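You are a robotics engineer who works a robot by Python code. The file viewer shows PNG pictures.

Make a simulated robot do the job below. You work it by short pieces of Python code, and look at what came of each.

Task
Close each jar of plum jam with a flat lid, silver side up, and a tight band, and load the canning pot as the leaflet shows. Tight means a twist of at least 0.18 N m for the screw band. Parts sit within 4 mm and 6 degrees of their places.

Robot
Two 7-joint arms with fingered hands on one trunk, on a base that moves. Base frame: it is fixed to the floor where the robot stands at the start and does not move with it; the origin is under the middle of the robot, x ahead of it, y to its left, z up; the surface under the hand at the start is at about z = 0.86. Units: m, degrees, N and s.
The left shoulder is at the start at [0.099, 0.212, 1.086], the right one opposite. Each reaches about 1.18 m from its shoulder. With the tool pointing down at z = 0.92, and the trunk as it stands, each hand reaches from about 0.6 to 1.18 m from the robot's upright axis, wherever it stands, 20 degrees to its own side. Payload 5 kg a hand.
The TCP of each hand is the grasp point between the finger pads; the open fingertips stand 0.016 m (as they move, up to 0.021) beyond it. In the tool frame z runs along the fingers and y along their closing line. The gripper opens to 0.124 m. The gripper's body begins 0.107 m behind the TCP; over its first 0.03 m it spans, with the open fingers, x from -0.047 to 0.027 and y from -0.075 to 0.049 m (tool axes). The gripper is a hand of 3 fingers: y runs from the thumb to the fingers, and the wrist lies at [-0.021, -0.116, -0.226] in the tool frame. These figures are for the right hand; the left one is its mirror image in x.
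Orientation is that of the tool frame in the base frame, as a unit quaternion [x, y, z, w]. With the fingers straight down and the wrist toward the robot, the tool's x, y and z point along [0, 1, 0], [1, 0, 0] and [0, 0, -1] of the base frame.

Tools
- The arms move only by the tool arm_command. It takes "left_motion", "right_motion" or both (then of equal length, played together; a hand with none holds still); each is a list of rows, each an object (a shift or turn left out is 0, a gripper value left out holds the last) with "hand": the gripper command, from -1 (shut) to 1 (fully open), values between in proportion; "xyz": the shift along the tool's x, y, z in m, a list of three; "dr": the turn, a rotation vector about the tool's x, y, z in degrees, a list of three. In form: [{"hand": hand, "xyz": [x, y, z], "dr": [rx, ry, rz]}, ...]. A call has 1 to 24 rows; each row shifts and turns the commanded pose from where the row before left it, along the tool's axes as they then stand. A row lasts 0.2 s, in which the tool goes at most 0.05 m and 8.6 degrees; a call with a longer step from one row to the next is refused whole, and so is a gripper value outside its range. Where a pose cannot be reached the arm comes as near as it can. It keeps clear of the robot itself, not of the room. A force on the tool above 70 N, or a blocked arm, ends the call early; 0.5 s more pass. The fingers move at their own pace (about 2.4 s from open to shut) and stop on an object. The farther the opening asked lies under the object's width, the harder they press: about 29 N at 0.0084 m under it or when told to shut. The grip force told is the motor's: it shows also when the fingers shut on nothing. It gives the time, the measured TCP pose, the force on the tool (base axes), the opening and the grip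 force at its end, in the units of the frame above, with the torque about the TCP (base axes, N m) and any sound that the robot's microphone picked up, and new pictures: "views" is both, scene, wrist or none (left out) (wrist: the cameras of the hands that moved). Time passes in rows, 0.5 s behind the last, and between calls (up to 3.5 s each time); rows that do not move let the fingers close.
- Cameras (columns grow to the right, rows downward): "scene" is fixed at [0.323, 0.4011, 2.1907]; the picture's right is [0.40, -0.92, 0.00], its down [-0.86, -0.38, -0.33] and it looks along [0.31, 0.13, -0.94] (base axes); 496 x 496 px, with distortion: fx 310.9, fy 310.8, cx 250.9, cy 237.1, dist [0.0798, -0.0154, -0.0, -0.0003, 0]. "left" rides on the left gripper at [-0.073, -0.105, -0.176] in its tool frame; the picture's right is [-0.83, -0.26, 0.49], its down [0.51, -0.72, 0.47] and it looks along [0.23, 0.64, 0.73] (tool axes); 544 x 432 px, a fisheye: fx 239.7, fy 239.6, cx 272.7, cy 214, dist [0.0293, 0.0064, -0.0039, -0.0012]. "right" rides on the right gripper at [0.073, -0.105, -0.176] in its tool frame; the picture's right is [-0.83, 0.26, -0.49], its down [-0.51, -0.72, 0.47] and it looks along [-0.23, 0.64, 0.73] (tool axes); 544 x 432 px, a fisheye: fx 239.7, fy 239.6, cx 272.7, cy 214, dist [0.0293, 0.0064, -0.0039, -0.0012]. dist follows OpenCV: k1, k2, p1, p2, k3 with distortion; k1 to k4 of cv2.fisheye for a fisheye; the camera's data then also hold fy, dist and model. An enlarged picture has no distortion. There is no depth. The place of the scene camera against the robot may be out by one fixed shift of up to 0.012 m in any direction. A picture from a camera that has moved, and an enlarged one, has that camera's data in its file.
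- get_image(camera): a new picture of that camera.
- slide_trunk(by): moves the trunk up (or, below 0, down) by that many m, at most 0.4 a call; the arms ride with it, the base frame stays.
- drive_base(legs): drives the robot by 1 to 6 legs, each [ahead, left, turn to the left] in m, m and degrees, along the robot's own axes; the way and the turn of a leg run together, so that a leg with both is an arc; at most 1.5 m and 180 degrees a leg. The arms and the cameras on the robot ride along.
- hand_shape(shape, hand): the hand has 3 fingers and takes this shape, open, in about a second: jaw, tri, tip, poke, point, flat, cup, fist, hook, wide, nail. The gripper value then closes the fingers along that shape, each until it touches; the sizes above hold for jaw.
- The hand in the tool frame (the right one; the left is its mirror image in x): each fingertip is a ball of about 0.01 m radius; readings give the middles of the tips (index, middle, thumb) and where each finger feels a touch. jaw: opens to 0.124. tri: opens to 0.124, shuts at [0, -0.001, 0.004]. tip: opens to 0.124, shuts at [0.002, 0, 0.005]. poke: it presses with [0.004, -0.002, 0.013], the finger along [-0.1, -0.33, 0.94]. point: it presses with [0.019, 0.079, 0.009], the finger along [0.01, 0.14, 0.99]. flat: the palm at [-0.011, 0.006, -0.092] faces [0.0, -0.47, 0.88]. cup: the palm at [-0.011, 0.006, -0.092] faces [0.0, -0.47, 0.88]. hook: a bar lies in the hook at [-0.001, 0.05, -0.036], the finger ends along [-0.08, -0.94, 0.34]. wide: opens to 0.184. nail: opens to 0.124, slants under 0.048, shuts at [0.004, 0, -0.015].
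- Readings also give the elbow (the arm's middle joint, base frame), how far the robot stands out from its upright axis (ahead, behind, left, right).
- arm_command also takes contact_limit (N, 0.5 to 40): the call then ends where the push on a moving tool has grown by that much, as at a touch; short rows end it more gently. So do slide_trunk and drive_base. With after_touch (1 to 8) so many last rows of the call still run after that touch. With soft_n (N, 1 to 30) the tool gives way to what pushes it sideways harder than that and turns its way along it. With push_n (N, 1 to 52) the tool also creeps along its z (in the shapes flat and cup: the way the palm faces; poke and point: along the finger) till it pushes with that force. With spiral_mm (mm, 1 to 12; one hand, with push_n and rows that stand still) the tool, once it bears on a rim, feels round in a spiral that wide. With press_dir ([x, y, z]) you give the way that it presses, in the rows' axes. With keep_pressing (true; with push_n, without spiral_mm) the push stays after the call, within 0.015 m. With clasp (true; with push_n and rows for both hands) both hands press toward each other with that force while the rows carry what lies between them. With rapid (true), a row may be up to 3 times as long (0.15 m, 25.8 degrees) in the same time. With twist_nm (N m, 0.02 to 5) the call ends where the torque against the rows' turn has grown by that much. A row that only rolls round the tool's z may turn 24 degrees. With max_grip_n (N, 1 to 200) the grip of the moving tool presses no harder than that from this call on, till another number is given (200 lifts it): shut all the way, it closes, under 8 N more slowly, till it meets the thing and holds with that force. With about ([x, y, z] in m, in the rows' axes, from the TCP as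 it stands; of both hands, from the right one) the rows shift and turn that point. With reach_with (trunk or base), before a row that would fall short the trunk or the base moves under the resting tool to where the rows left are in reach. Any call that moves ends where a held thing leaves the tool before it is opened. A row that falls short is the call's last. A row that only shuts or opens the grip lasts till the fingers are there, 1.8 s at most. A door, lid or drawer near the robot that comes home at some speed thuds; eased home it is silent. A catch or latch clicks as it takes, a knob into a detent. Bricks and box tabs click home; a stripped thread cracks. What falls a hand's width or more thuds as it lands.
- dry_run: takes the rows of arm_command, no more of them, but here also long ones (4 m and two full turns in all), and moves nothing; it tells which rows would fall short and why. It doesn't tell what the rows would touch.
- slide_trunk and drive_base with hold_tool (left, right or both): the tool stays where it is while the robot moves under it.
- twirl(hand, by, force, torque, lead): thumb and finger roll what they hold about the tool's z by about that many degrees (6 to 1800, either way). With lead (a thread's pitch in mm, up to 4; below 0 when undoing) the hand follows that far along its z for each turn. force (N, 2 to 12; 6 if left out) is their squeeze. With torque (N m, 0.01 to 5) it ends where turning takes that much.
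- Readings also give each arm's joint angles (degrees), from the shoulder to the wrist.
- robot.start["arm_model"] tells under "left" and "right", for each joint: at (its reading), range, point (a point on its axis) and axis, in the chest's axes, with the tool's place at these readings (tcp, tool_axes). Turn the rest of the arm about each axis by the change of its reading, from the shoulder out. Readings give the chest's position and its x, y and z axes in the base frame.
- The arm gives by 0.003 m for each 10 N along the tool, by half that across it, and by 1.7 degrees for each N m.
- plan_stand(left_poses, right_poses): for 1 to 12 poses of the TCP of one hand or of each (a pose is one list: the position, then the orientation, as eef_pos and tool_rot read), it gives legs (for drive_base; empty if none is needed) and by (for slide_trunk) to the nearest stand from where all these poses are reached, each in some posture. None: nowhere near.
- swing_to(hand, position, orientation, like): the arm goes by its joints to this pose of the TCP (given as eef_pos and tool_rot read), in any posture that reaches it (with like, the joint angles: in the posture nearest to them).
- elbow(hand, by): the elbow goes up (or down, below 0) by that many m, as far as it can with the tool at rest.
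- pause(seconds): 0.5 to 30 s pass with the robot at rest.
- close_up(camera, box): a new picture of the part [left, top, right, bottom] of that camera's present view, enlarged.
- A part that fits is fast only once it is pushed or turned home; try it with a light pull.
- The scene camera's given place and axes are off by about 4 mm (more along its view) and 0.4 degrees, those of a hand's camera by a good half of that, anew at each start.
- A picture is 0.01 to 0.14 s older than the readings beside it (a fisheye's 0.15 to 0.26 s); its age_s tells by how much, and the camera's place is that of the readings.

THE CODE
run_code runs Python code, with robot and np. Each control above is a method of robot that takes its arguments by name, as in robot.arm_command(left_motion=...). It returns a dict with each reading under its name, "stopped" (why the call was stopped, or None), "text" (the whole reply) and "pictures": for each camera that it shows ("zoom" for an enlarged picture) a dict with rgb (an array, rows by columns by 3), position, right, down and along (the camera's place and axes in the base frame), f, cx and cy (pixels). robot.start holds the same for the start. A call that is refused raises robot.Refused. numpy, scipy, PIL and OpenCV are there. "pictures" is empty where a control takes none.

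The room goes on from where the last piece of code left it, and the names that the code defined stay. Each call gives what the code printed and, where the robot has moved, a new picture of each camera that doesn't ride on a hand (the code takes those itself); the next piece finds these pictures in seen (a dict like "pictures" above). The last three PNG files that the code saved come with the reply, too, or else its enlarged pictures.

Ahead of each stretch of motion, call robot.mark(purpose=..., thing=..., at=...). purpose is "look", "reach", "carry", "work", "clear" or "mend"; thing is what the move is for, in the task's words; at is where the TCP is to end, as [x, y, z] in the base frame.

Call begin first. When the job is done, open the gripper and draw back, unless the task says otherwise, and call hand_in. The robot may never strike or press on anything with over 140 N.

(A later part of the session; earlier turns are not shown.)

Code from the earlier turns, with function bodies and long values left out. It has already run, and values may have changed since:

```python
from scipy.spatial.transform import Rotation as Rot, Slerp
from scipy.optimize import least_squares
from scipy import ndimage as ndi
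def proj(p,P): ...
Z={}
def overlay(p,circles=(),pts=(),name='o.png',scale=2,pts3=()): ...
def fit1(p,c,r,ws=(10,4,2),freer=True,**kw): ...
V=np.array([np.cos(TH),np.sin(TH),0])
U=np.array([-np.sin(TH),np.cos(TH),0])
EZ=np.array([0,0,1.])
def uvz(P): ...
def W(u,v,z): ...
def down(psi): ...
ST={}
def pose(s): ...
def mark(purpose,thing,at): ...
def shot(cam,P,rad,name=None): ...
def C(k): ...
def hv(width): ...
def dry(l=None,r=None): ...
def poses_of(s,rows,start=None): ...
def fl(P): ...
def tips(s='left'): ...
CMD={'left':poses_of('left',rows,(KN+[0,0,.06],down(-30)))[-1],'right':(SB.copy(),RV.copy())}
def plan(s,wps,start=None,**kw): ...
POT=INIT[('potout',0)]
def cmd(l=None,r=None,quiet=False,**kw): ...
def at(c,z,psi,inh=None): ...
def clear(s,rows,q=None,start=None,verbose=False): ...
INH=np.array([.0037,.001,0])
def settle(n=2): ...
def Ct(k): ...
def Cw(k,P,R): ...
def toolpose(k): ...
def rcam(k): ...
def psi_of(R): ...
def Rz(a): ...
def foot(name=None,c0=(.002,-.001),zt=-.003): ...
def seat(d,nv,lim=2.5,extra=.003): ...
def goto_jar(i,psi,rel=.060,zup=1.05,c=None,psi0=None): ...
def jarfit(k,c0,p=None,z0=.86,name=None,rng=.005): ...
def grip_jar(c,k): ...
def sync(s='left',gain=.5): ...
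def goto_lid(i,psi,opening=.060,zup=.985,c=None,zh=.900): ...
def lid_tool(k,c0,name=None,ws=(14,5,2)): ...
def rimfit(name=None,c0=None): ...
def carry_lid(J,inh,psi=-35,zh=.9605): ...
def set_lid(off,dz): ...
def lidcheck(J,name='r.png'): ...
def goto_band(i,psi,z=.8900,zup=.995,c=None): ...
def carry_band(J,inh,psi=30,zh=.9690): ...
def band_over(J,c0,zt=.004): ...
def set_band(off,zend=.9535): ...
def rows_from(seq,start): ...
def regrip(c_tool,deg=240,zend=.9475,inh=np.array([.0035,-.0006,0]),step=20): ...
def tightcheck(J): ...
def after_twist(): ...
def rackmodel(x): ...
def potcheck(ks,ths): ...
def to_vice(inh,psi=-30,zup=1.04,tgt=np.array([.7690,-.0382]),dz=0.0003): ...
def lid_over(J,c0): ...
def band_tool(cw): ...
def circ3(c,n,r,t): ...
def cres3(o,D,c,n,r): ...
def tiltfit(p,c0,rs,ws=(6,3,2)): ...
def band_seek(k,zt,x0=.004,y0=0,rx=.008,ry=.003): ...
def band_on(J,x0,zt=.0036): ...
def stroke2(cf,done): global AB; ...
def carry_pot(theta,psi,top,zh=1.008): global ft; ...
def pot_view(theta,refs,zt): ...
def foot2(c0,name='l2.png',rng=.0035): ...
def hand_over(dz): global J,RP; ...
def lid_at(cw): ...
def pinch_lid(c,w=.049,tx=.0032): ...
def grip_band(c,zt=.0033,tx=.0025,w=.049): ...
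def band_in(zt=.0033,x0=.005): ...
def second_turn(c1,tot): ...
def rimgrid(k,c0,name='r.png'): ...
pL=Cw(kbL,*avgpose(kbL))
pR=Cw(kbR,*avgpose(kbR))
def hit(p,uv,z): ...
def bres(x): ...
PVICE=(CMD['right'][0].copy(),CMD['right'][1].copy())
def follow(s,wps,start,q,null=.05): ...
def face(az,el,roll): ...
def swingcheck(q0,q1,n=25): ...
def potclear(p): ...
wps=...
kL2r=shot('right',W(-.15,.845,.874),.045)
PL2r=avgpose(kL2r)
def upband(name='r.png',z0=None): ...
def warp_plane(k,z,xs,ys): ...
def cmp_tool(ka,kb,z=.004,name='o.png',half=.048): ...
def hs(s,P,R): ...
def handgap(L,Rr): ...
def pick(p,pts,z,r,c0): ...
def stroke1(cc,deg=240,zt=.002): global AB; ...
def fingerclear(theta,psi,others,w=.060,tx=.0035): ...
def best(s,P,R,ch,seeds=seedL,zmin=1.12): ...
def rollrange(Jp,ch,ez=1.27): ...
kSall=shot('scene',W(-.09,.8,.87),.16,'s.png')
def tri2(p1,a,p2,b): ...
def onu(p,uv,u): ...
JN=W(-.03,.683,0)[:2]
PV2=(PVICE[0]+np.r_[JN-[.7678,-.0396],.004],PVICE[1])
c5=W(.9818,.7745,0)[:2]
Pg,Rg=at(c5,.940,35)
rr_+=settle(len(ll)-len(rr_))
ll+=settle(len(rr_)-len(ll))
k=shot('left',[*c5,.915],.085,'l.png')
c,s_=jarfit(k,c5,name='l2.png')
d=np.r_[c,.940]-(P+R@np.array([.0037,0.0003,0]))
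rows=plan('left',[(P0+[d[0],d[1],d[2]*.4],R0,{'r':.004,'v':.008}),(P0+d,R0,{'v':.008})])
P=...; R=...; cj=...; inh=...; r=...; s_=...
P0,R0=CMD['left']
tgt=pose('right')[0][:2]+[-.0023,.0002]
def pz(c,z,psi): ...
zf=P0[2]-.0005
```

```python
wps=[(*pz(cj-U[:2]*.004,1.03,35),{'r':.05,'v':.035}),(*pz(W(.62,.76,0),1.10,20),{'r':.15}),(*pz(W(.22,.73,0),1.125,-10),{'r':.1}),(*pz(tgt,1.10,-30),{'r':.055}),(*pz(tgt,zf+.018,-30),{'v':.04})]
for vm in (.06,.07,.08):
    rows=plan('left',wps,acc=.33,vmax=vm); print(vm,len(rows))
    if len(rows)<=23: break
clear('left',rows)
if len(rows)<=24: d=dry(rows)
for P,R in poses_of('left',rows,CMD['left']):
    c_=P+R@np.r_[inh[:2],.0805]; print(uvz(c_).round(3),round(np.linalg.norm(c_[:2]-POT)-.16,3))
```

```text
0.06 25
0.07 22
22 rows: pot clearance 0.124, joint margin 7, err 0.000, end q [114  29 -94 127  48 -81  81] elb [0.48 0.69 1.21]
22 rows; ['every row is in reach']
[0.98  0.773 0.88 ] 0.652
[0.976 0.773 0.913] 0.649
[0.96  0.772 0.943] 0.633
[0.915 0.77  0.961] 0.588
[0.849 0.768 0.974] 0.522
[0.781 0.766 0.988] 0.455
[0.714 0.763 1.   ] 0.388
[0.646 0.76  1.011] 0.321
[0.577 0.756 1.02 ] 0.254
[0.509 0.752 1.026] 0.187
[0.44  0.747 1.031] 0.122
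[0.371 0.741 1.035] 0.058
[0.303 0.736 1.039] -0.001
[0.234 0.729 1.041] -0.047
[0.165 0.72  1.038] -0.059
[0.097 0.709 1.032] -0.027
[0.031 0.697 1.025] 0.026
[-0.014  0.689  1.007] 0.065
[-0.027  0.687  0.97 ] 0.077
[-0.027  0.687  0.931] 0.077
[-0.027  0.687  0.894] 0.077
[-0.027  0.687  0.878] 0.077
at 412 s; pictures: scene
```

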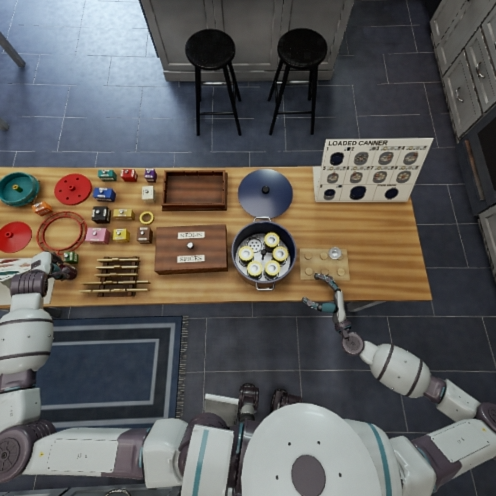

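```python
mark('carry','sixth jar of plum jam',[*tgt,.94]); r=cmd(rows+settle(),rapid=True)
P,R=pose('left'); c0=(P+R@np.r_[inh[:2],0])[:2]; kj=shot('left',[*c0,.93],.075); c_,s_=jarfit(kj,c0,z0=P[2]-.0805,name='l.png'); P,R=toolpose(kj); print(c_,tgt,s_,(R.T@(np.r_[c_,P[2]]-P)*1000).round(1))
kr=shot('right',[*c0,.92],.07,'r.png')
```

```text
dev left [-0.4  2.3 -1. ] [ 0.03 -0.21  0.27]
t 417.2 stopped: None
  l uvz [-0.0304  0.6864  0.9571] psi -29.7 F [-0.6, -0.2, -3.7] T [-0.01, -0.01, 0.01] w 0.0412 g 28.4 q [ 127   27 -106  126   51  -72   89] elb [0.46 0.69 1.29]
  r uvz [-0.0278  0.6891  0.8977] psi -31.9 F [-0.2, -0.3, -1.3] T [0.02, 0.01, 0.0] w 0.0889 g 0.1 q [ 65  66 -80 131 134  38   5] elb [-0.51  0.23  1.05]
   left_mean force : [0.29, 0.09, -3.98]
   left_touch : [[-0.0062, 0.0267, 0.0056], [0.0137, 0.0263, 0.0046], [-0.0003, -0.0259, 0.0054]]
   right_mean force : [-0.4, -0.25, -0.04]
   left joints allow a turn about the tool's z of : [240.0, -90.0]
[0.6377 0.2576] [0.6373 0.2582] 2.2755421349324165 [ 3.7  0.1 -0. ]
at 417 s; pictures: scene, l.png, r.png
```

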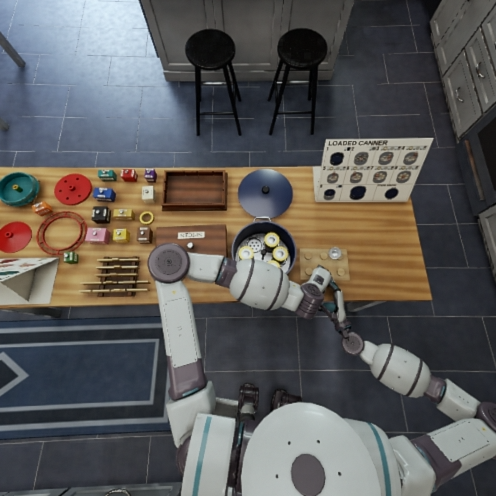

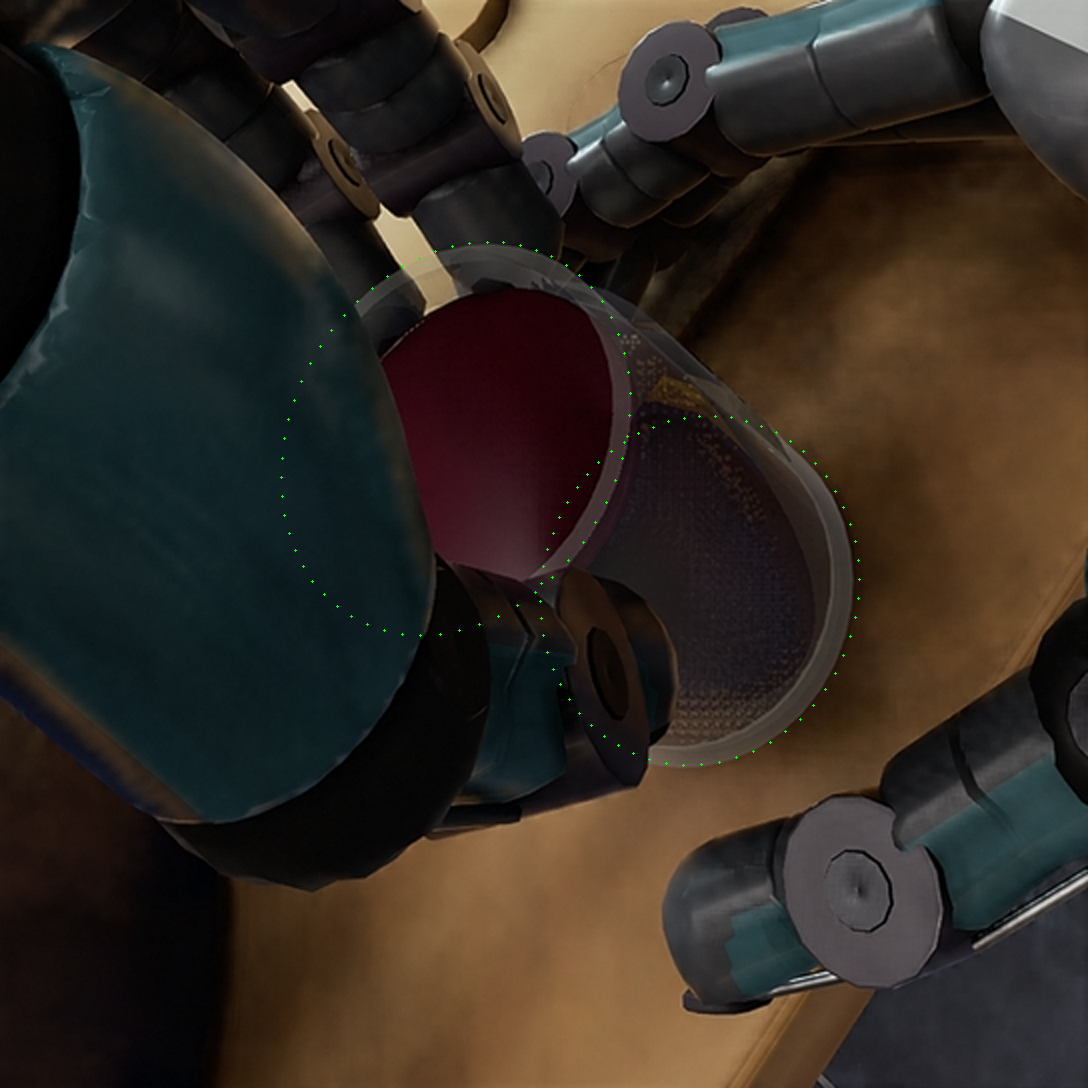

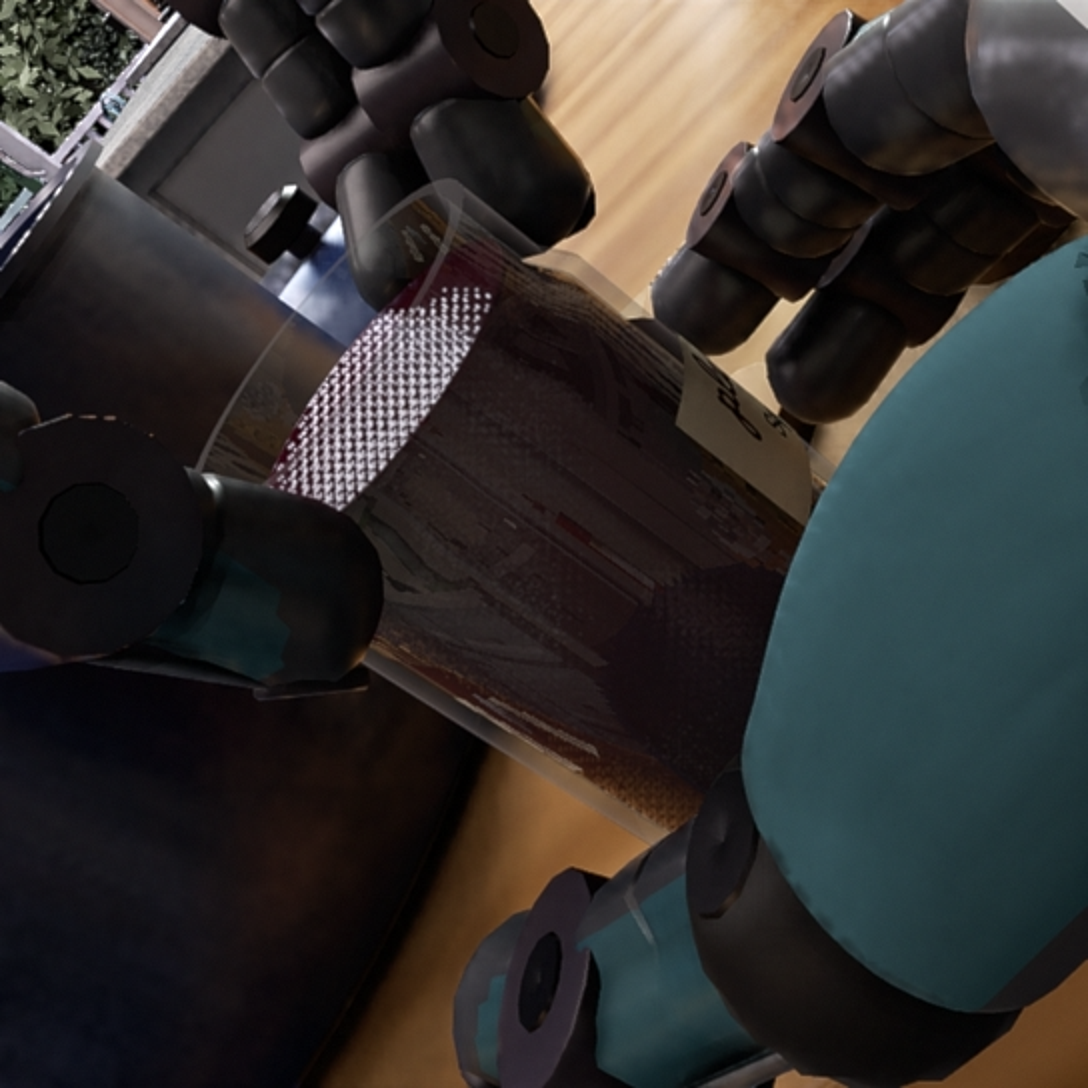

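```python
sync('left',.4); P0,R0=CMD['left']; dz=.9385-pose('left')[0][2]
rows=[{'xyz':fl(R0.T@[0,0,dz/5])} for _ in range(5)]; r=cmd(rows,contact_limit=2.5)
kr=shot('right',[*c0,.91],.07,'r.png')
```

```text
dev left [-0.1  1.6 -0. ] [ 0.02 -0.13  0.16]
t 419.1 stopped: stopped in row 5 (left hand): the force on the tool changed by as much as was asked; the commanded pose now lies on the row's line, as far along as the tool got
  l uvz [-0.0302  0.6866  0.9412] psi -29.7 F [-0.5, 0.6, -1.8] T [-0.02, 0.02, -0.04] w 0.0419 g 29.0 q [ 125   27 -106  126   49  -71   90] elb [0.46 0.7  1.28]
  r uvz [-0.0281  0.6892  0.8978] psi -31.9 F [1.0, -0.7, -0.6] T [0.01, -0.03, 0.0] w 0.0889 g 0.0 q [ 65  66 -80 131 134  38   5] elb [-0.51  0.23  1.05]
   left_touch : [[-0.0049, 0.0265, 0.0064], [0.0145, 0.0255, 0.005], [0.0016, -0.026, 0.005]]
   left joints allow a turn about the tool's z of : [240.0, -90.0]
   stopped in row 5 (left hand) : the force on the tool changed by as much as was asked; the commanded pose now lies on the row's line, as far along as the tool got
at 419 s; pictures: scene, r.png
```

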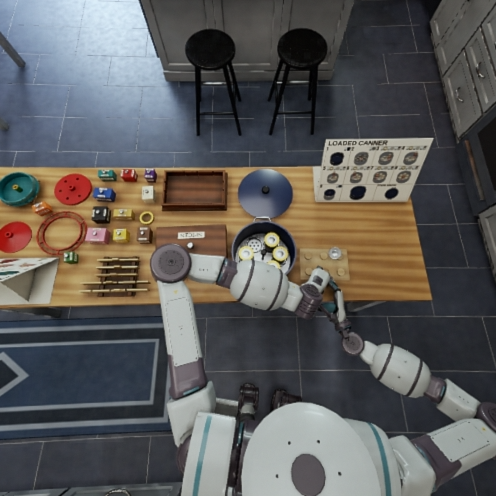

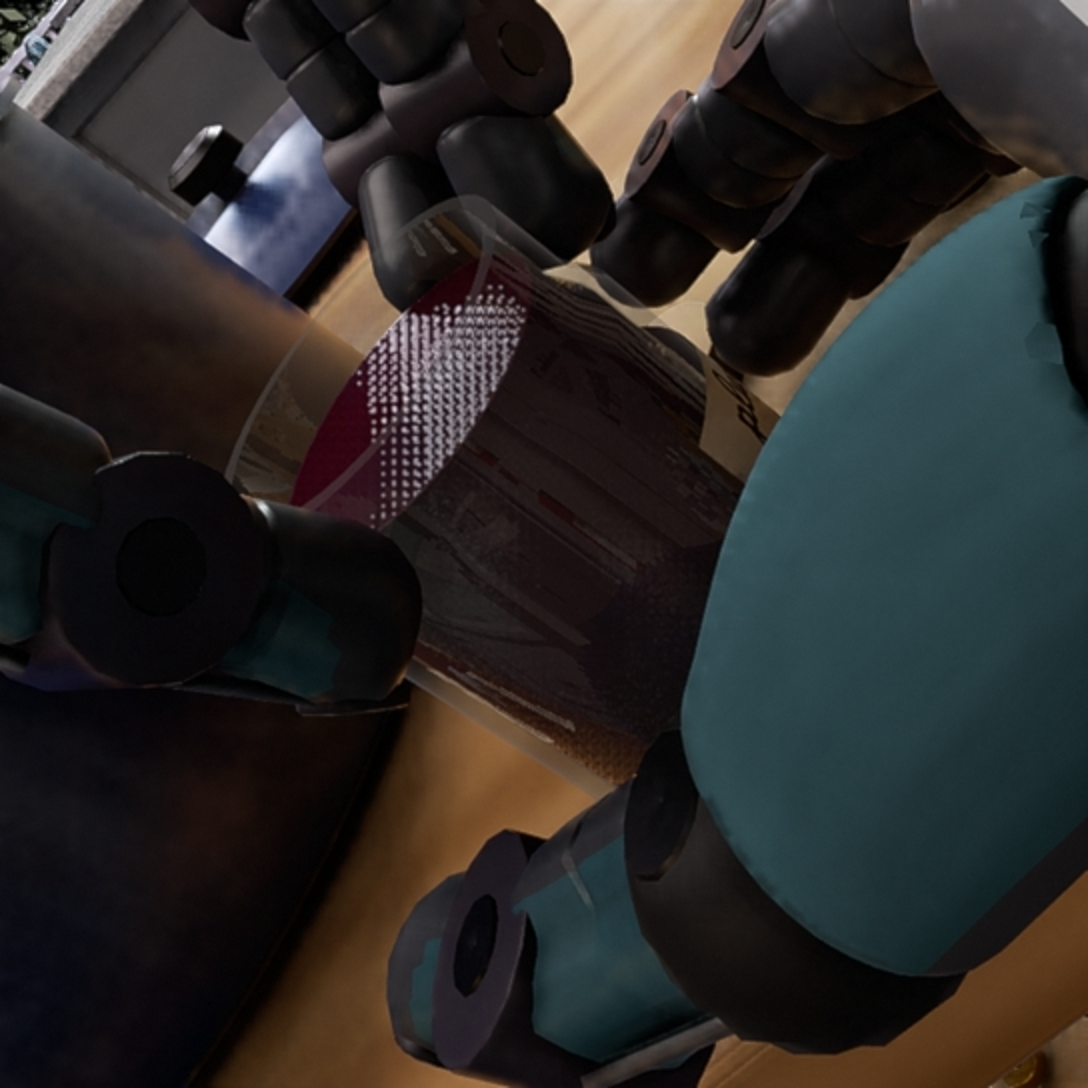

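```python
views=[('scene',C(kSall)),('right top',Cw(kL2r,*PL2r)),('left side',pL),('right edge',pR)]
for (n,p),nm in zip(views[1:3],('r.png','l.png')): overlay(p,[],name=nm)
```

```text
at 419 s; pictures: r.png, l.png
```

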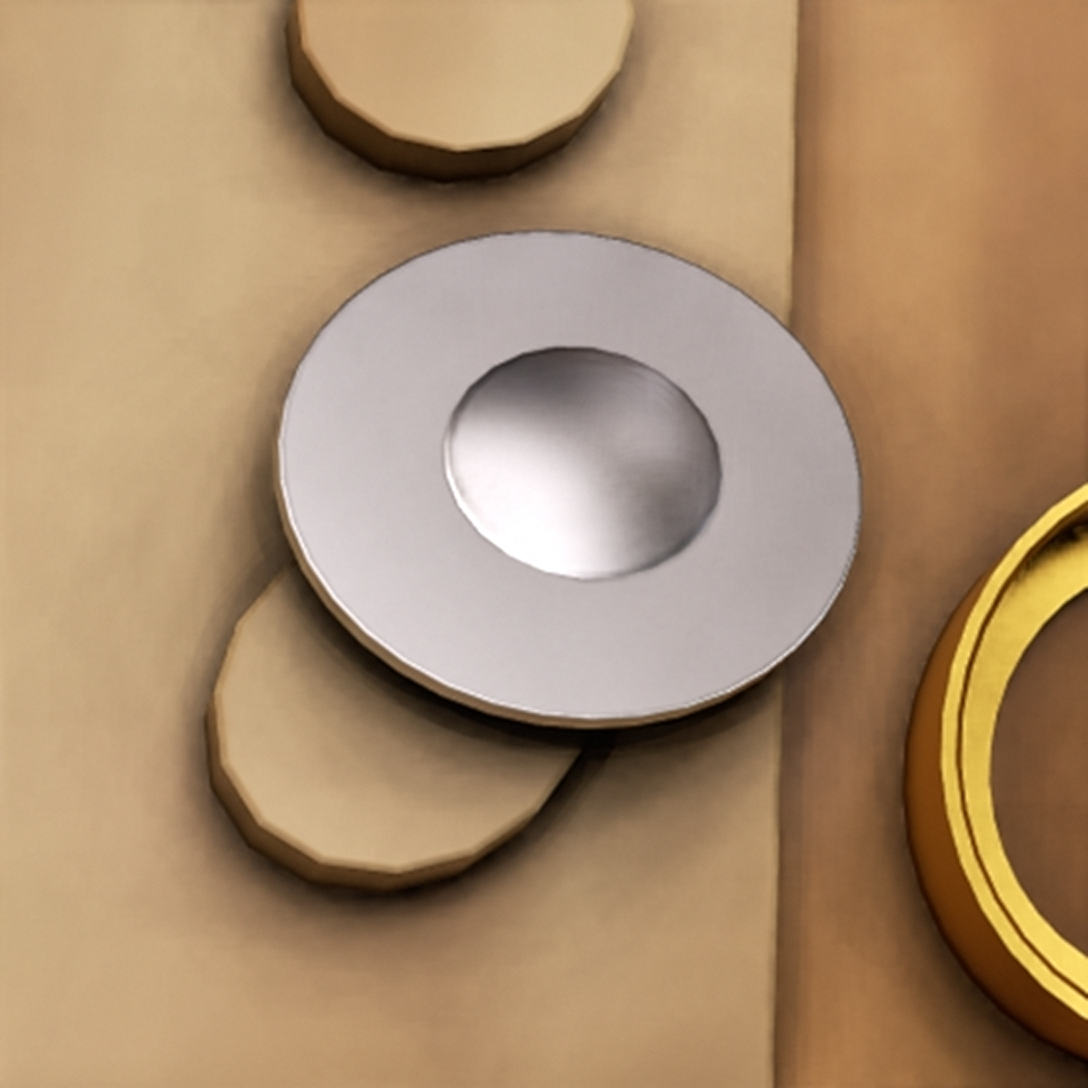

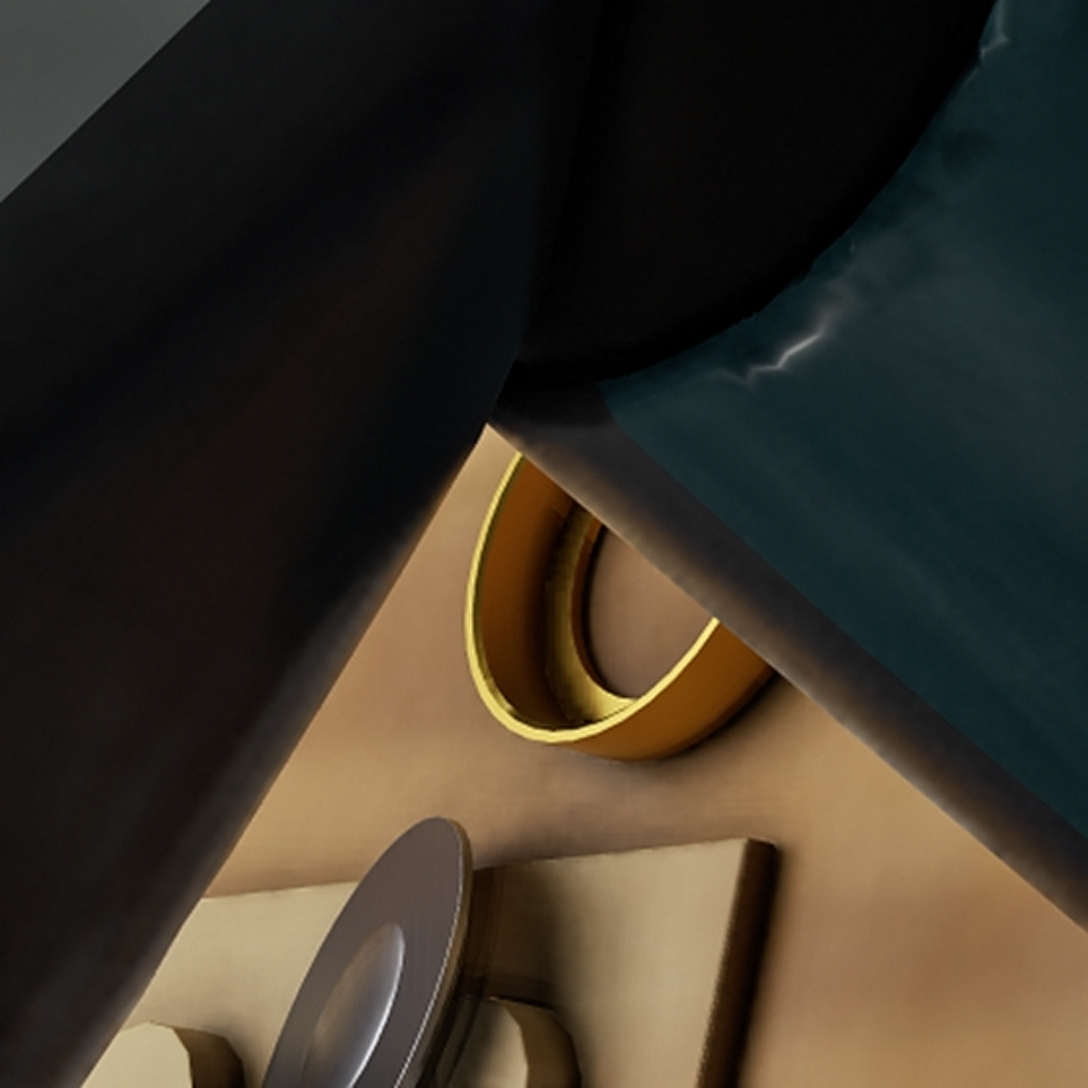

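```python
def snap3(p,c,n,r,w=6,N=120,thr=2.):
    im=ndi.gaussian_filter(p['rgb'].astype(float),(.7,.7,0)); q=proj(p,circ3(np.array(c),np.array(n,float),r,np.linspace(0,2*np.pi,N,endpoint=False)))
    t=np.roll(q,-1,0)-np.roll(q,1,0); nn=np.c_[t[:,1],-t[:,0]]; nn/=np.linalg.norm(nn,axis=1)[:,None]; s=np.arange(-w,w+.01,.25); out=[]; H,Wd=im.shape[:2]
    for a,b in zip(q,nn):
        L=a+s[:,None]*b
        if L.min()<1 or L[:,0].max()>Wd-2 or L[:,1].max()>H-2: continue
        v=np.stack([ndi.map_coordinates(im[...,k],[L[:,1],L[:,0]],order=1) for k in range(3)],1); m=np.linalg.norm(ndi.gaussian_filter1d(v,2,axis=0,order=1,mode='nearest')*4,axis=1); i=m.argmax()
        if 0<i<len(s)-1 and m[i]>thr: out.append(L[i])
    return np.array(out)
def pixres(p,e,c,n,r):
    q=proj(p,circ3(np.array(c),np.array(n,float),r,np.linspace(0,2*np.pi,240,endpoint=False))); t=np.roll(q,-1,0)-np.roll(q,1,0); nn=np.c_[t[:,1],-t[:,0]]; nn/=np.linalg.norm(nn,axis=1)[:,None]
    i=np.linalg.norm(e[:,None]-q[None],axis=2).argmin(1); return np.sum((e-q[i])*nn[i],1)
def disc(ps,x0,rs=(.0271,),ws=(8,4,2),sg=1):
    x=np.array(x0,float)
    for w in ws:
        E=[(p,snap3(p,x[:3],[x[3],x[4],sg],r,w=w),r) for p in ps for r in rs]
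        s=least_squares(lambda x:np.concatenate([pixres(p,e,x[:3],[x[3],x[4],sg],r) for p,e,r in E if len(e)]),x,loss='cauchy',f_scale=.7,x_scale=[1e-3]*3+[.02]*2); x=s.x
    return x,np.median(np.abs(s.fun))
def showdisc(p,x,name,rs=(.0271,.0131),pts3=(),sg=1):
    overlay(p,[],pts=np.vstack([proj(p,circ3(x[:3],np.array([x[3],x[4],sg],float),r,np.linspace(0,6.28,70))) for r in rs]),pts3=pts3,name=name)
def showx(n,x,res): nv=uvz([x[3],x[4],1]); print(n,uvz(x[:3]).round(4),'tilt',round(np.degrees(np.arctan(np.hypot(x[3],x[4]))),1),'down toward psi',round(np.degrees(np.arctan2(nv[0],nv[1])),1),round(res,2))
pt=views[1][1]
pts=np.array([(281,450),(340,300),(540,231),(760,300),(861,500),(790,650),(600,721),(400,660),(310,560)])/2
n0=(U*np.sin(1.05)+V*np.cos(1.05))*.3
s=least_squares(lambda x:pixres(pt,pts,x[:3],[x[3],x[4],1],.0271),[*W(-.145,.845,.877),n0[0],n0[1]],x_scale=[1e-3]*3+[.02]*2); x0=s.x; showx('hand',x0,np.abs(s.fun).max())
xr,res=disc([pt],x0,ws=(3,2)); showx('right top',xr,res); showdisc(pt,xr,'r.png')
xs_,res=disc([views[0][1]],xr,ws=(8,4,2)); showx('scene',xs_,res)
xl,res=disc([pL],xr,ws=(14,6,2)); showx('left',xl,res); showdisc(pL,xl,'l.png'); showdisc(pR,xr,'r2.png')
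```

```text
hand [-0.1483  0.8432  0.8782] tilt 18.4 down toward psi 61.8 1.93
right top [-0.1482  0.8433  0.8772] tilt 19.1 down toward psi 64.4 0.26
scene [-0.1496  0.846   0.8636] tilt 18.9 down toward psi 73.1 0.04
left [-0.1467  0.8436  0.8776] tilt 18.2 down toward psi 66.5 0.04
at 419 s; pictures: r.png, l.png, r2.png
```

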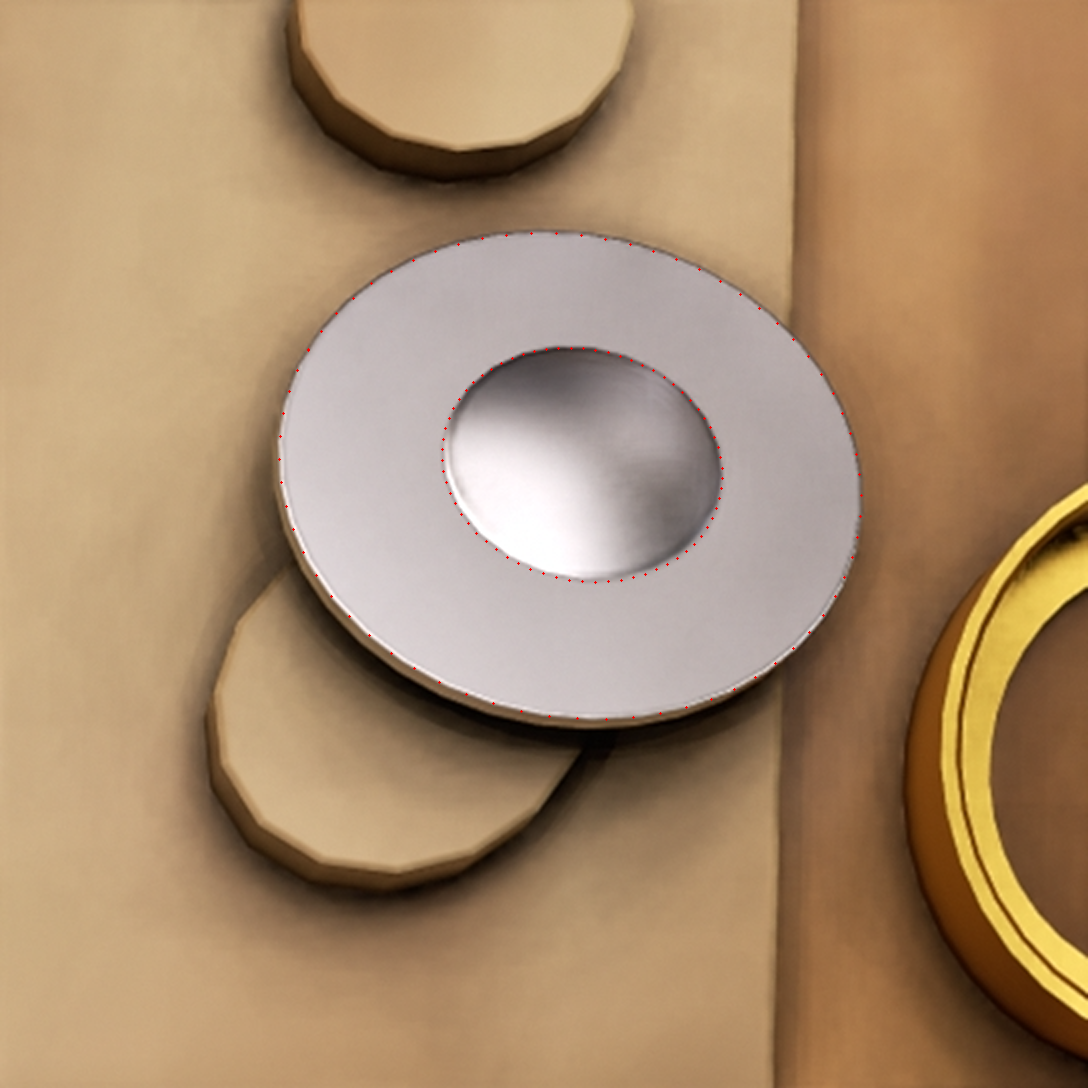

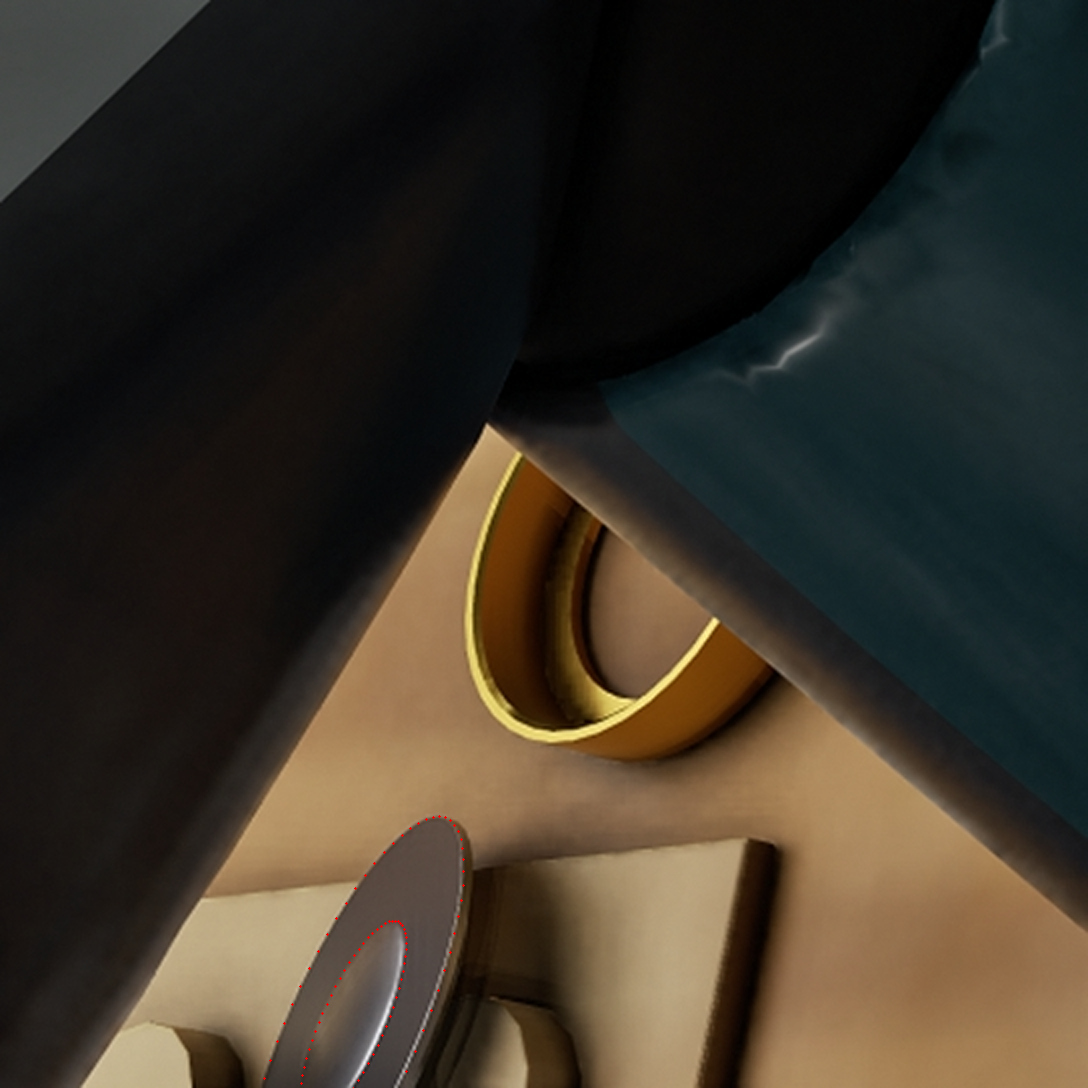

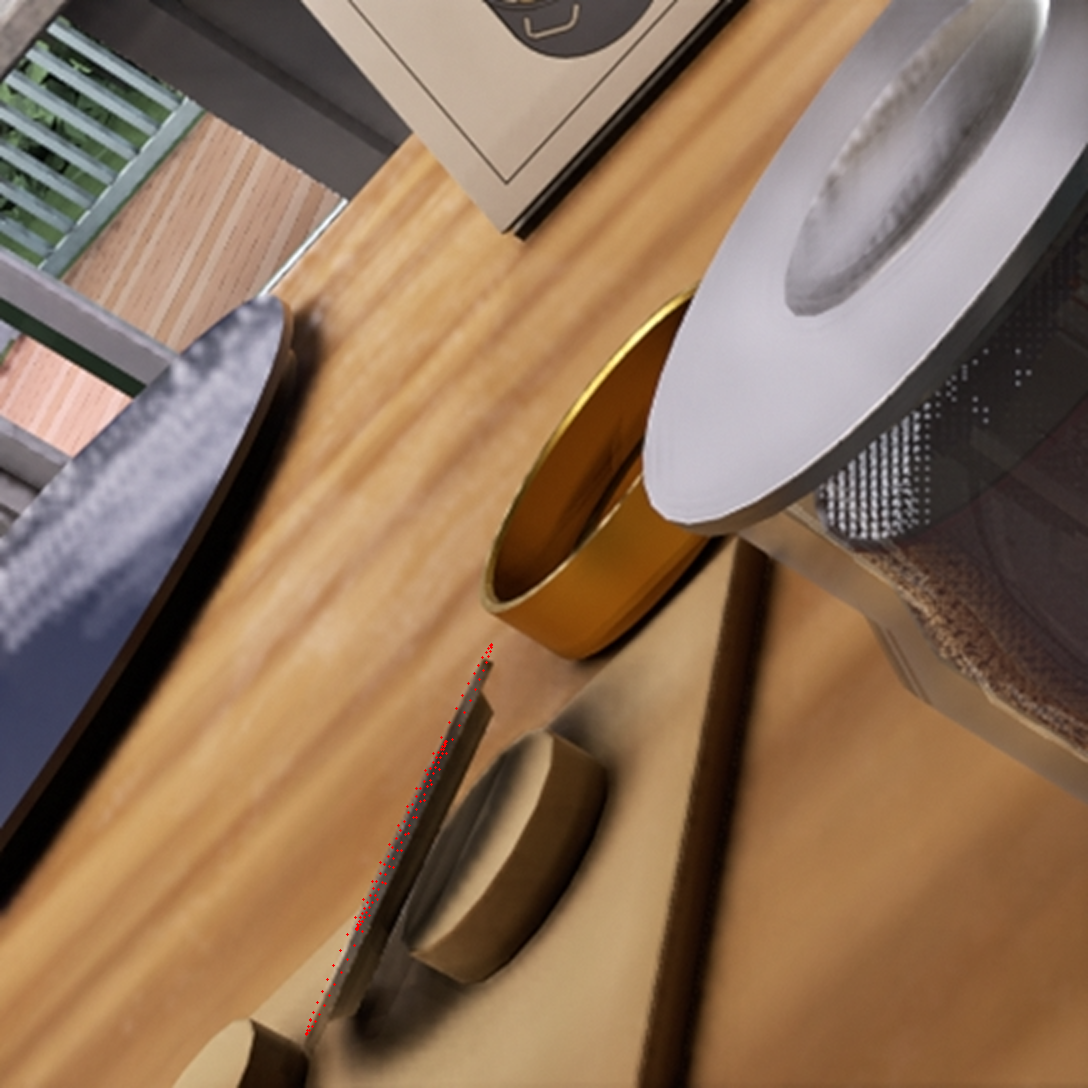

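```python
sync('left',.4); J=c_.copy()
LC=W(-.1472,.8435,.8774); a_=np.radians(65.3); nL=(U*np.sin(a_)+V*np.cos(a_))*np.sin(np.radians(18.6))+EZ*np.cos(np.radians(18.6))
Rd=down(-24.7); Rt=Rot.align_vectors([-nL],[-EZ])[0].as_matrix()@Rd; Rt=Rt@Rot.from_euler('x',-.6,degrees=True).as_matrix(); print('lid normal in tool',Rt.T@-nL,'thumb side z',-(Rt.T@-nL)[1]*-.037)
Pg=LC-Rt@[.0035,0,.0038]; Ph=Pg-Rt[:,2]*.018
for t in ([-.009,.035,.0045],[.016,.035,.0045],[0,-.038,.0034],[0,-.042,.0034]): print(uvz(Pg+Rt@t).round(4))
P0,R0=CMD['left']
ll=plan('left',[(np.r_[P0[:2],.99],R0,{'r':.022,'v':.03}),(Ph-Rt[:,2]*.075,Rt,{'r':.05,'hand':hv(.060)}),(Ph,Rt,{'v':.025})])+settle()
L=[{'hand':hv(.068)}]+ll; Rr=[{},{},{},{'hand':-1}]; Rr+=settle(len(L)-4); clear('left',L); handgap(L,Rr); d=dry(L,Rr); assert 'short' not in d['text']
mark('reach','last flat lid',Pg); r=cmd(L,Rr)
def lid_meas(x0,ws=(14,6,3,2),name='l.png'):
    k=shot('left',pose('left')[0]+pose('left')[1]@[0,0,x0[2]],.055); p=Ct(k); x,res=disc([p],x0,rs=(.0271,),ws=ws); xb,resb=disc([p],x,rs=(.0271,.0130),ws=(3,2))
    print('rim',(x[:3]*1000).round(1),np.degrees(x[3:]).round(1),round(res,2),'with button',(xb[:3]*1000).round(1),np.degrees(xb[3:]).round(1),round(resb,2)); showdisc(p,x,name,pts3=ST['left_fingertips']); return x,xb,k
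P,R=pose('left'); c0=R.T@(LC-P); n0=R.T@-nL; print('by pose',c0*1000,np.degrees(n0[:2])); x,xb,k=lid_meas([*c0,n0[0],n0[1]])
```

```text
lid normal in tool [ 0.     -0.0105  0.9999] thumb side z -0.00038745601230109433
[-0.1727  0.8703  0.8811]
[-0.1512  0.8802  0.8731]
[-0.1343  0.8076  0.8785]
[-0.1327  0.8039  0.8785]
13 rows: pot clearance 0.044, joint margin 17, err 0.000, end q [107  22 -92  96  50 -54  77] elb [0.42 0.7  1.15]
[(-8, -8), (6, -8), (32, -8), (43, -8), (39, -8), (41, -8), (58, -8), (64, -8), (62, -8), (59, -8), (55, -8), (55, -8), (55, -8)]
13 rows; ['every row is in reach']
 dev left [-0.7  1.6 -0.8] [-0.33  0.17 -0.15]
 dev right [ 0.1 -0.3 -1.5] [ 0.15 -0.25 -0.15]
t 422.9 stopped: None
  l uvz [-0.1445  0.8464  0.8984] psi -24.7 F [-0.9, -0.1, 0.3] T [0.01, 0.02, -0.03] w 0.0602 g 0.1 q [ 115   21 -101   96   52  -49   83] elb [0.41 0.71 1.2 ]
  r uvz [-0.0279  0.6891  0.8976] psi -31.9 F [0.0, 1.0, -0.6] T [-0.02, 0.01, 0.01] w 0.0499 g 28.8 q [ 65  66 -80 131 134  38   4] elb [-0.51  0.23  1.05]
   left_mean force : [-0.24, 0.16, -0.12]
   right_mean force : [0.19, 0.01, 0.52]
   right_touch : [[0.0089, 0.0275, 0.0028], [-0.0149, 0.028, 0.0061], [-0.0003, -0.0296, 0.0025]]
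   left joints allow a turn about the tool's z of : [30.0, -130.0]
   right joints allow a turn about the tool's z of : [20.0, -310.0]
by pose [ 3.1188 -1.8253 21.0632] [-0.2924 -0.7672]
rim [ 5.9  0.4 25.8] [-0.3  1.6] 0.26 with button [ 5.2 -1.1 23. ] [-0.5  0.4] 0.34
at 423 s; pictures: scene, l.png
```

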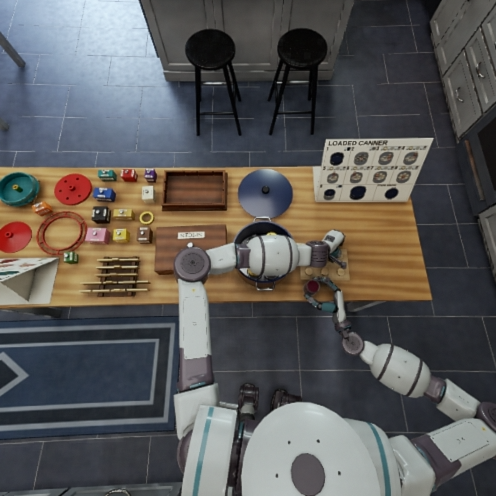

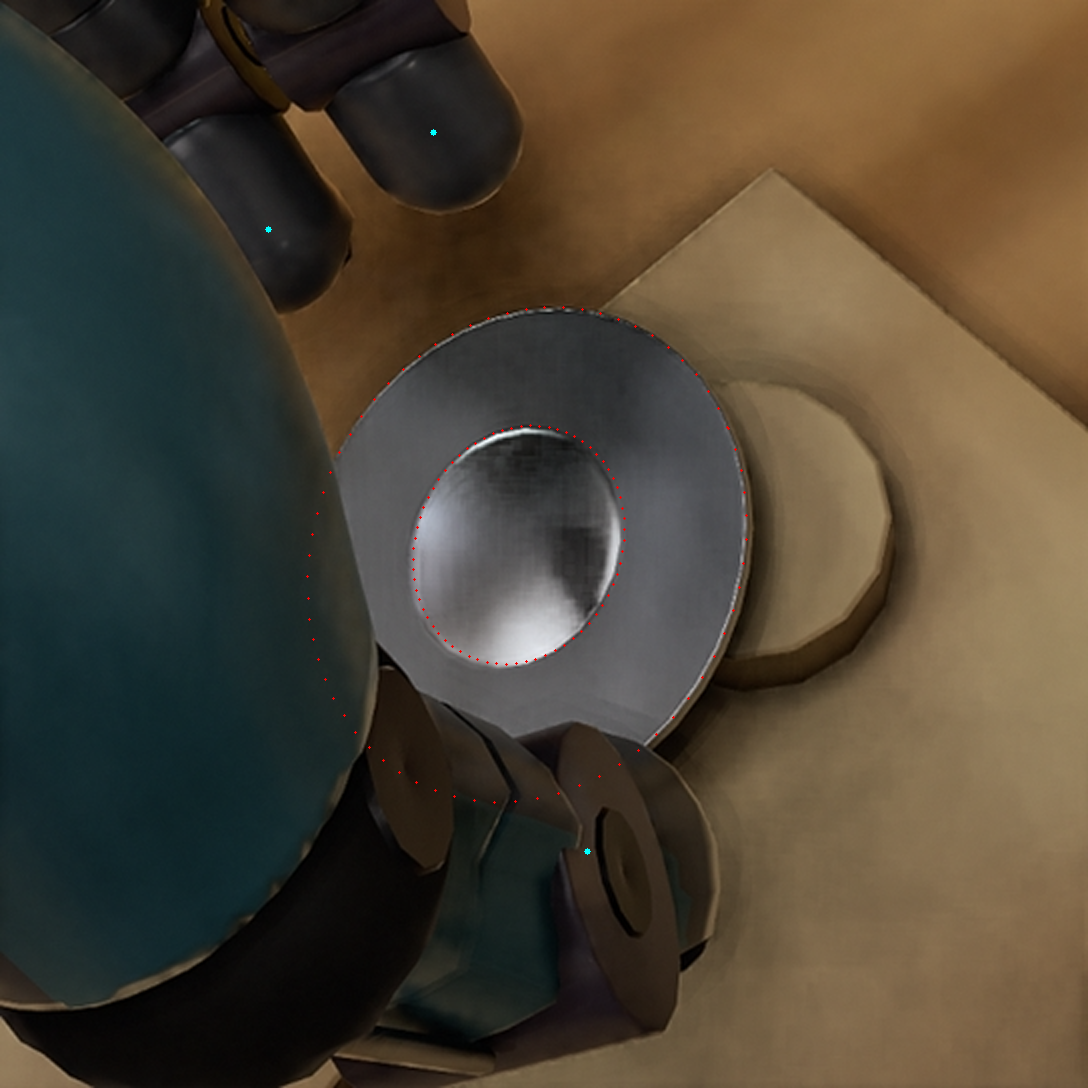

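```python
for kk in [x for x in Z if x.startswith('l_')]:
    P,R=toolpose(kk); u_=uvz(P)
    if R[2,2]>-.99: continue
    if (abs(u_[2]-.9605)<.003 and abs(u_[0]+.355)<.01) or (abs(u_[2]-.900)<.003 and -.2<u_[0]<0 and u_[1]<.86):
        p=Ct(kk); z0=.0045 if u_[2]>.95 else P[2]-.8794
        try:
            c,_,e,rms=fit1(p,[.0035,0,z0],.0271,ws=(20,8,3,2),freer=False,n=120); x1,res=disc([p],[*c,0,0],ws=(4,2)); x2,res2=disc([p],x1,rs=(.0271,.0130),ws=(3,2))
            print(kk,u_.round(3),'z0',round(z0*1000,1),(x1[:3]*1000).round(1),np.degrees(x1[3:]).round(1),round(res,2),(x2[:3]*1000).round(1),np.degrees(x2[3:]).round(1))
        except Exception as ex: pass
p=Ct(k)
for z in (.021,.022,.023):
    E=[(snap3(p,xb[:3],[xb[3],xb[4],1],r_,w=3),r_) for r_ in (.0271,.013)]
    s=least_squares(lambda x:np.concatenate([pixres(p,e,[x[0],x[1],z],[x[2],x[3],1],r_) for e,r_ in E]),[.004,-.001,0,0],loss='cauchy',f_scale=.7,x_scale=[1e-3]*2+[.02]*2); print(z,(s.x[:2]*1000).round(1),np.degrees(s.x[2:]).round(1),round(s.cost,1))
```

```text
l_55 [-0.357  0.684  0.96 ] z0 4.5 [5.3 0.6 6.7] [-1.2  2.5] 0.31 [ 4.8 -0.6  4.4] [-0.5  1.3]
l_90 [-0.099  0.758  0.899] z0 19.3 [ 5.3 -1.4 18.4] [ 3.2 -1.3] 0.57 [ 6.  -0.8 19.7] [0.9 0.1]
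l_95 [-0.355  0.683  0.96 ] z0 4.5 [ 3.7 -1.5  4.5] [-1.4 -0.6] 0.25 [ 4.4 -0.3  5.7] [0.3 1.2]
l_123 [-0.103  0.83   0.9  ] z0 20.7 [ 1.7 -0.4 18.3] [-1.3 -0.4] 0.28 [ 2.3  0.5 19.9] [-0.3 -0. ]
l_127 [-0.36   0.682  0.96 ] z0 4.5 [ 5.8 -1.2  4.3] [-2.6  0.8] 0.29 [ 6.2 -0.3  5.7] [-2.6  0.1]
l_163 [-0.037  0.834  0.898] z0 18.7 [ 5.7  3.1 18.7] [0.6 0.1] 0.52 [ 5.7  2.8 18.5] [0.4 0.1]
l_200 [-0.032  0.763  0.9  ] z0 20.3 [ 5.1  1.9 22.2] [-1.4  1.8] 0.27 [ 4.7  0.8 20.1] [-0.4  0.5]
l_204 [-0.357  0.682  0.958] z0 4.5 [ 4.1 -0.4  6.4] [1.  1.4] 0.48 [ 4.3 -0.   7.3] [0.3 0.4]
0.021 [ 4.5 -2.1] [-0.9 -0.7] 41.1
0.022 [ 4.8 -1.6] [-0.7 -0.1] 35.7
0.023 [ 5.2 -1.1] [-0.4  0.4] 33.6
at 423 s; pictures: none, as the robot has not moved
```

```python
sync('left',.3); P0,R0=CMD['left']; d=np.array([.0049,-.0014,.0223])-[.0035,0,.0040]
rows=plan('left',[(P0+R0@[d[0],d[1],d[2]*.3],R0,{'r':.003,'v':.006}),(P0+R0@d,R0,{'v':.004})]); r=cmd(rows+settle(),contact_limit=2)
x,xb,k=lid_meas([.0035,0,.004,0,0],ws=(18,8,3,2)); print([uvz(t).round(4) for t in tips()])
```

```text
dev left [ 0.7  0.7 -0.3] [-0.17  0.23  0.04]
t 424.6 stopped: stopped in row 6 (left hand): the force on the tool changed by as much as was asked; the commanded pose now lies on the row's line, as far along as the tool got
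  l uvz [-0.1463  0.8433  0.8829] psi -24.5 F [-0.1, 0.6, 0.3] T [-0.02, 0.03, -0.01] w 0.0599 g 0.2 q [ 113   21 -101   96   51  -49   83] elb [0.41 0.71 1.19]
  r uvz [-0.028   0.689   0.8977] psi -31.9 F [-0.4, 0.3, 0.6] T [-0.03, 0.03, 0.0] w 0.0498 g 29.5 q [ 65  66 -80 131 135  38   4] elb [-0.51  0.23  1.05]
   left_touch : [None, None, [0.0081, -0.0441, 0.0154]]
   right_touch : [[0.0101, 0.0278, 0.0029], [-0.0153, 0.0294, 0.0057], [-0.0003, -0.03, 0.0014]]
   left joints allow a turn about the tool's z of : [30.0, -130.0]
   stopped in row 6 (left hand) : the force on the tool changed by as much as was asked; the commanded pose now lies on the row's line, as far along as the tool got
rim [ 6.   4.1 12.8] [ 1.8 -1.3] 0.3 with button [5.3 2.3 9.3] [ 0.5 -3.5] 0.61
[array([-0.1707,  0.8759,  0.8803]), array([-0.1508,  0.885 ,  0.8733]), array([-0.13  ,  0.8055,  0.8794])]
at 425 s; pictures: scene, l.png
```

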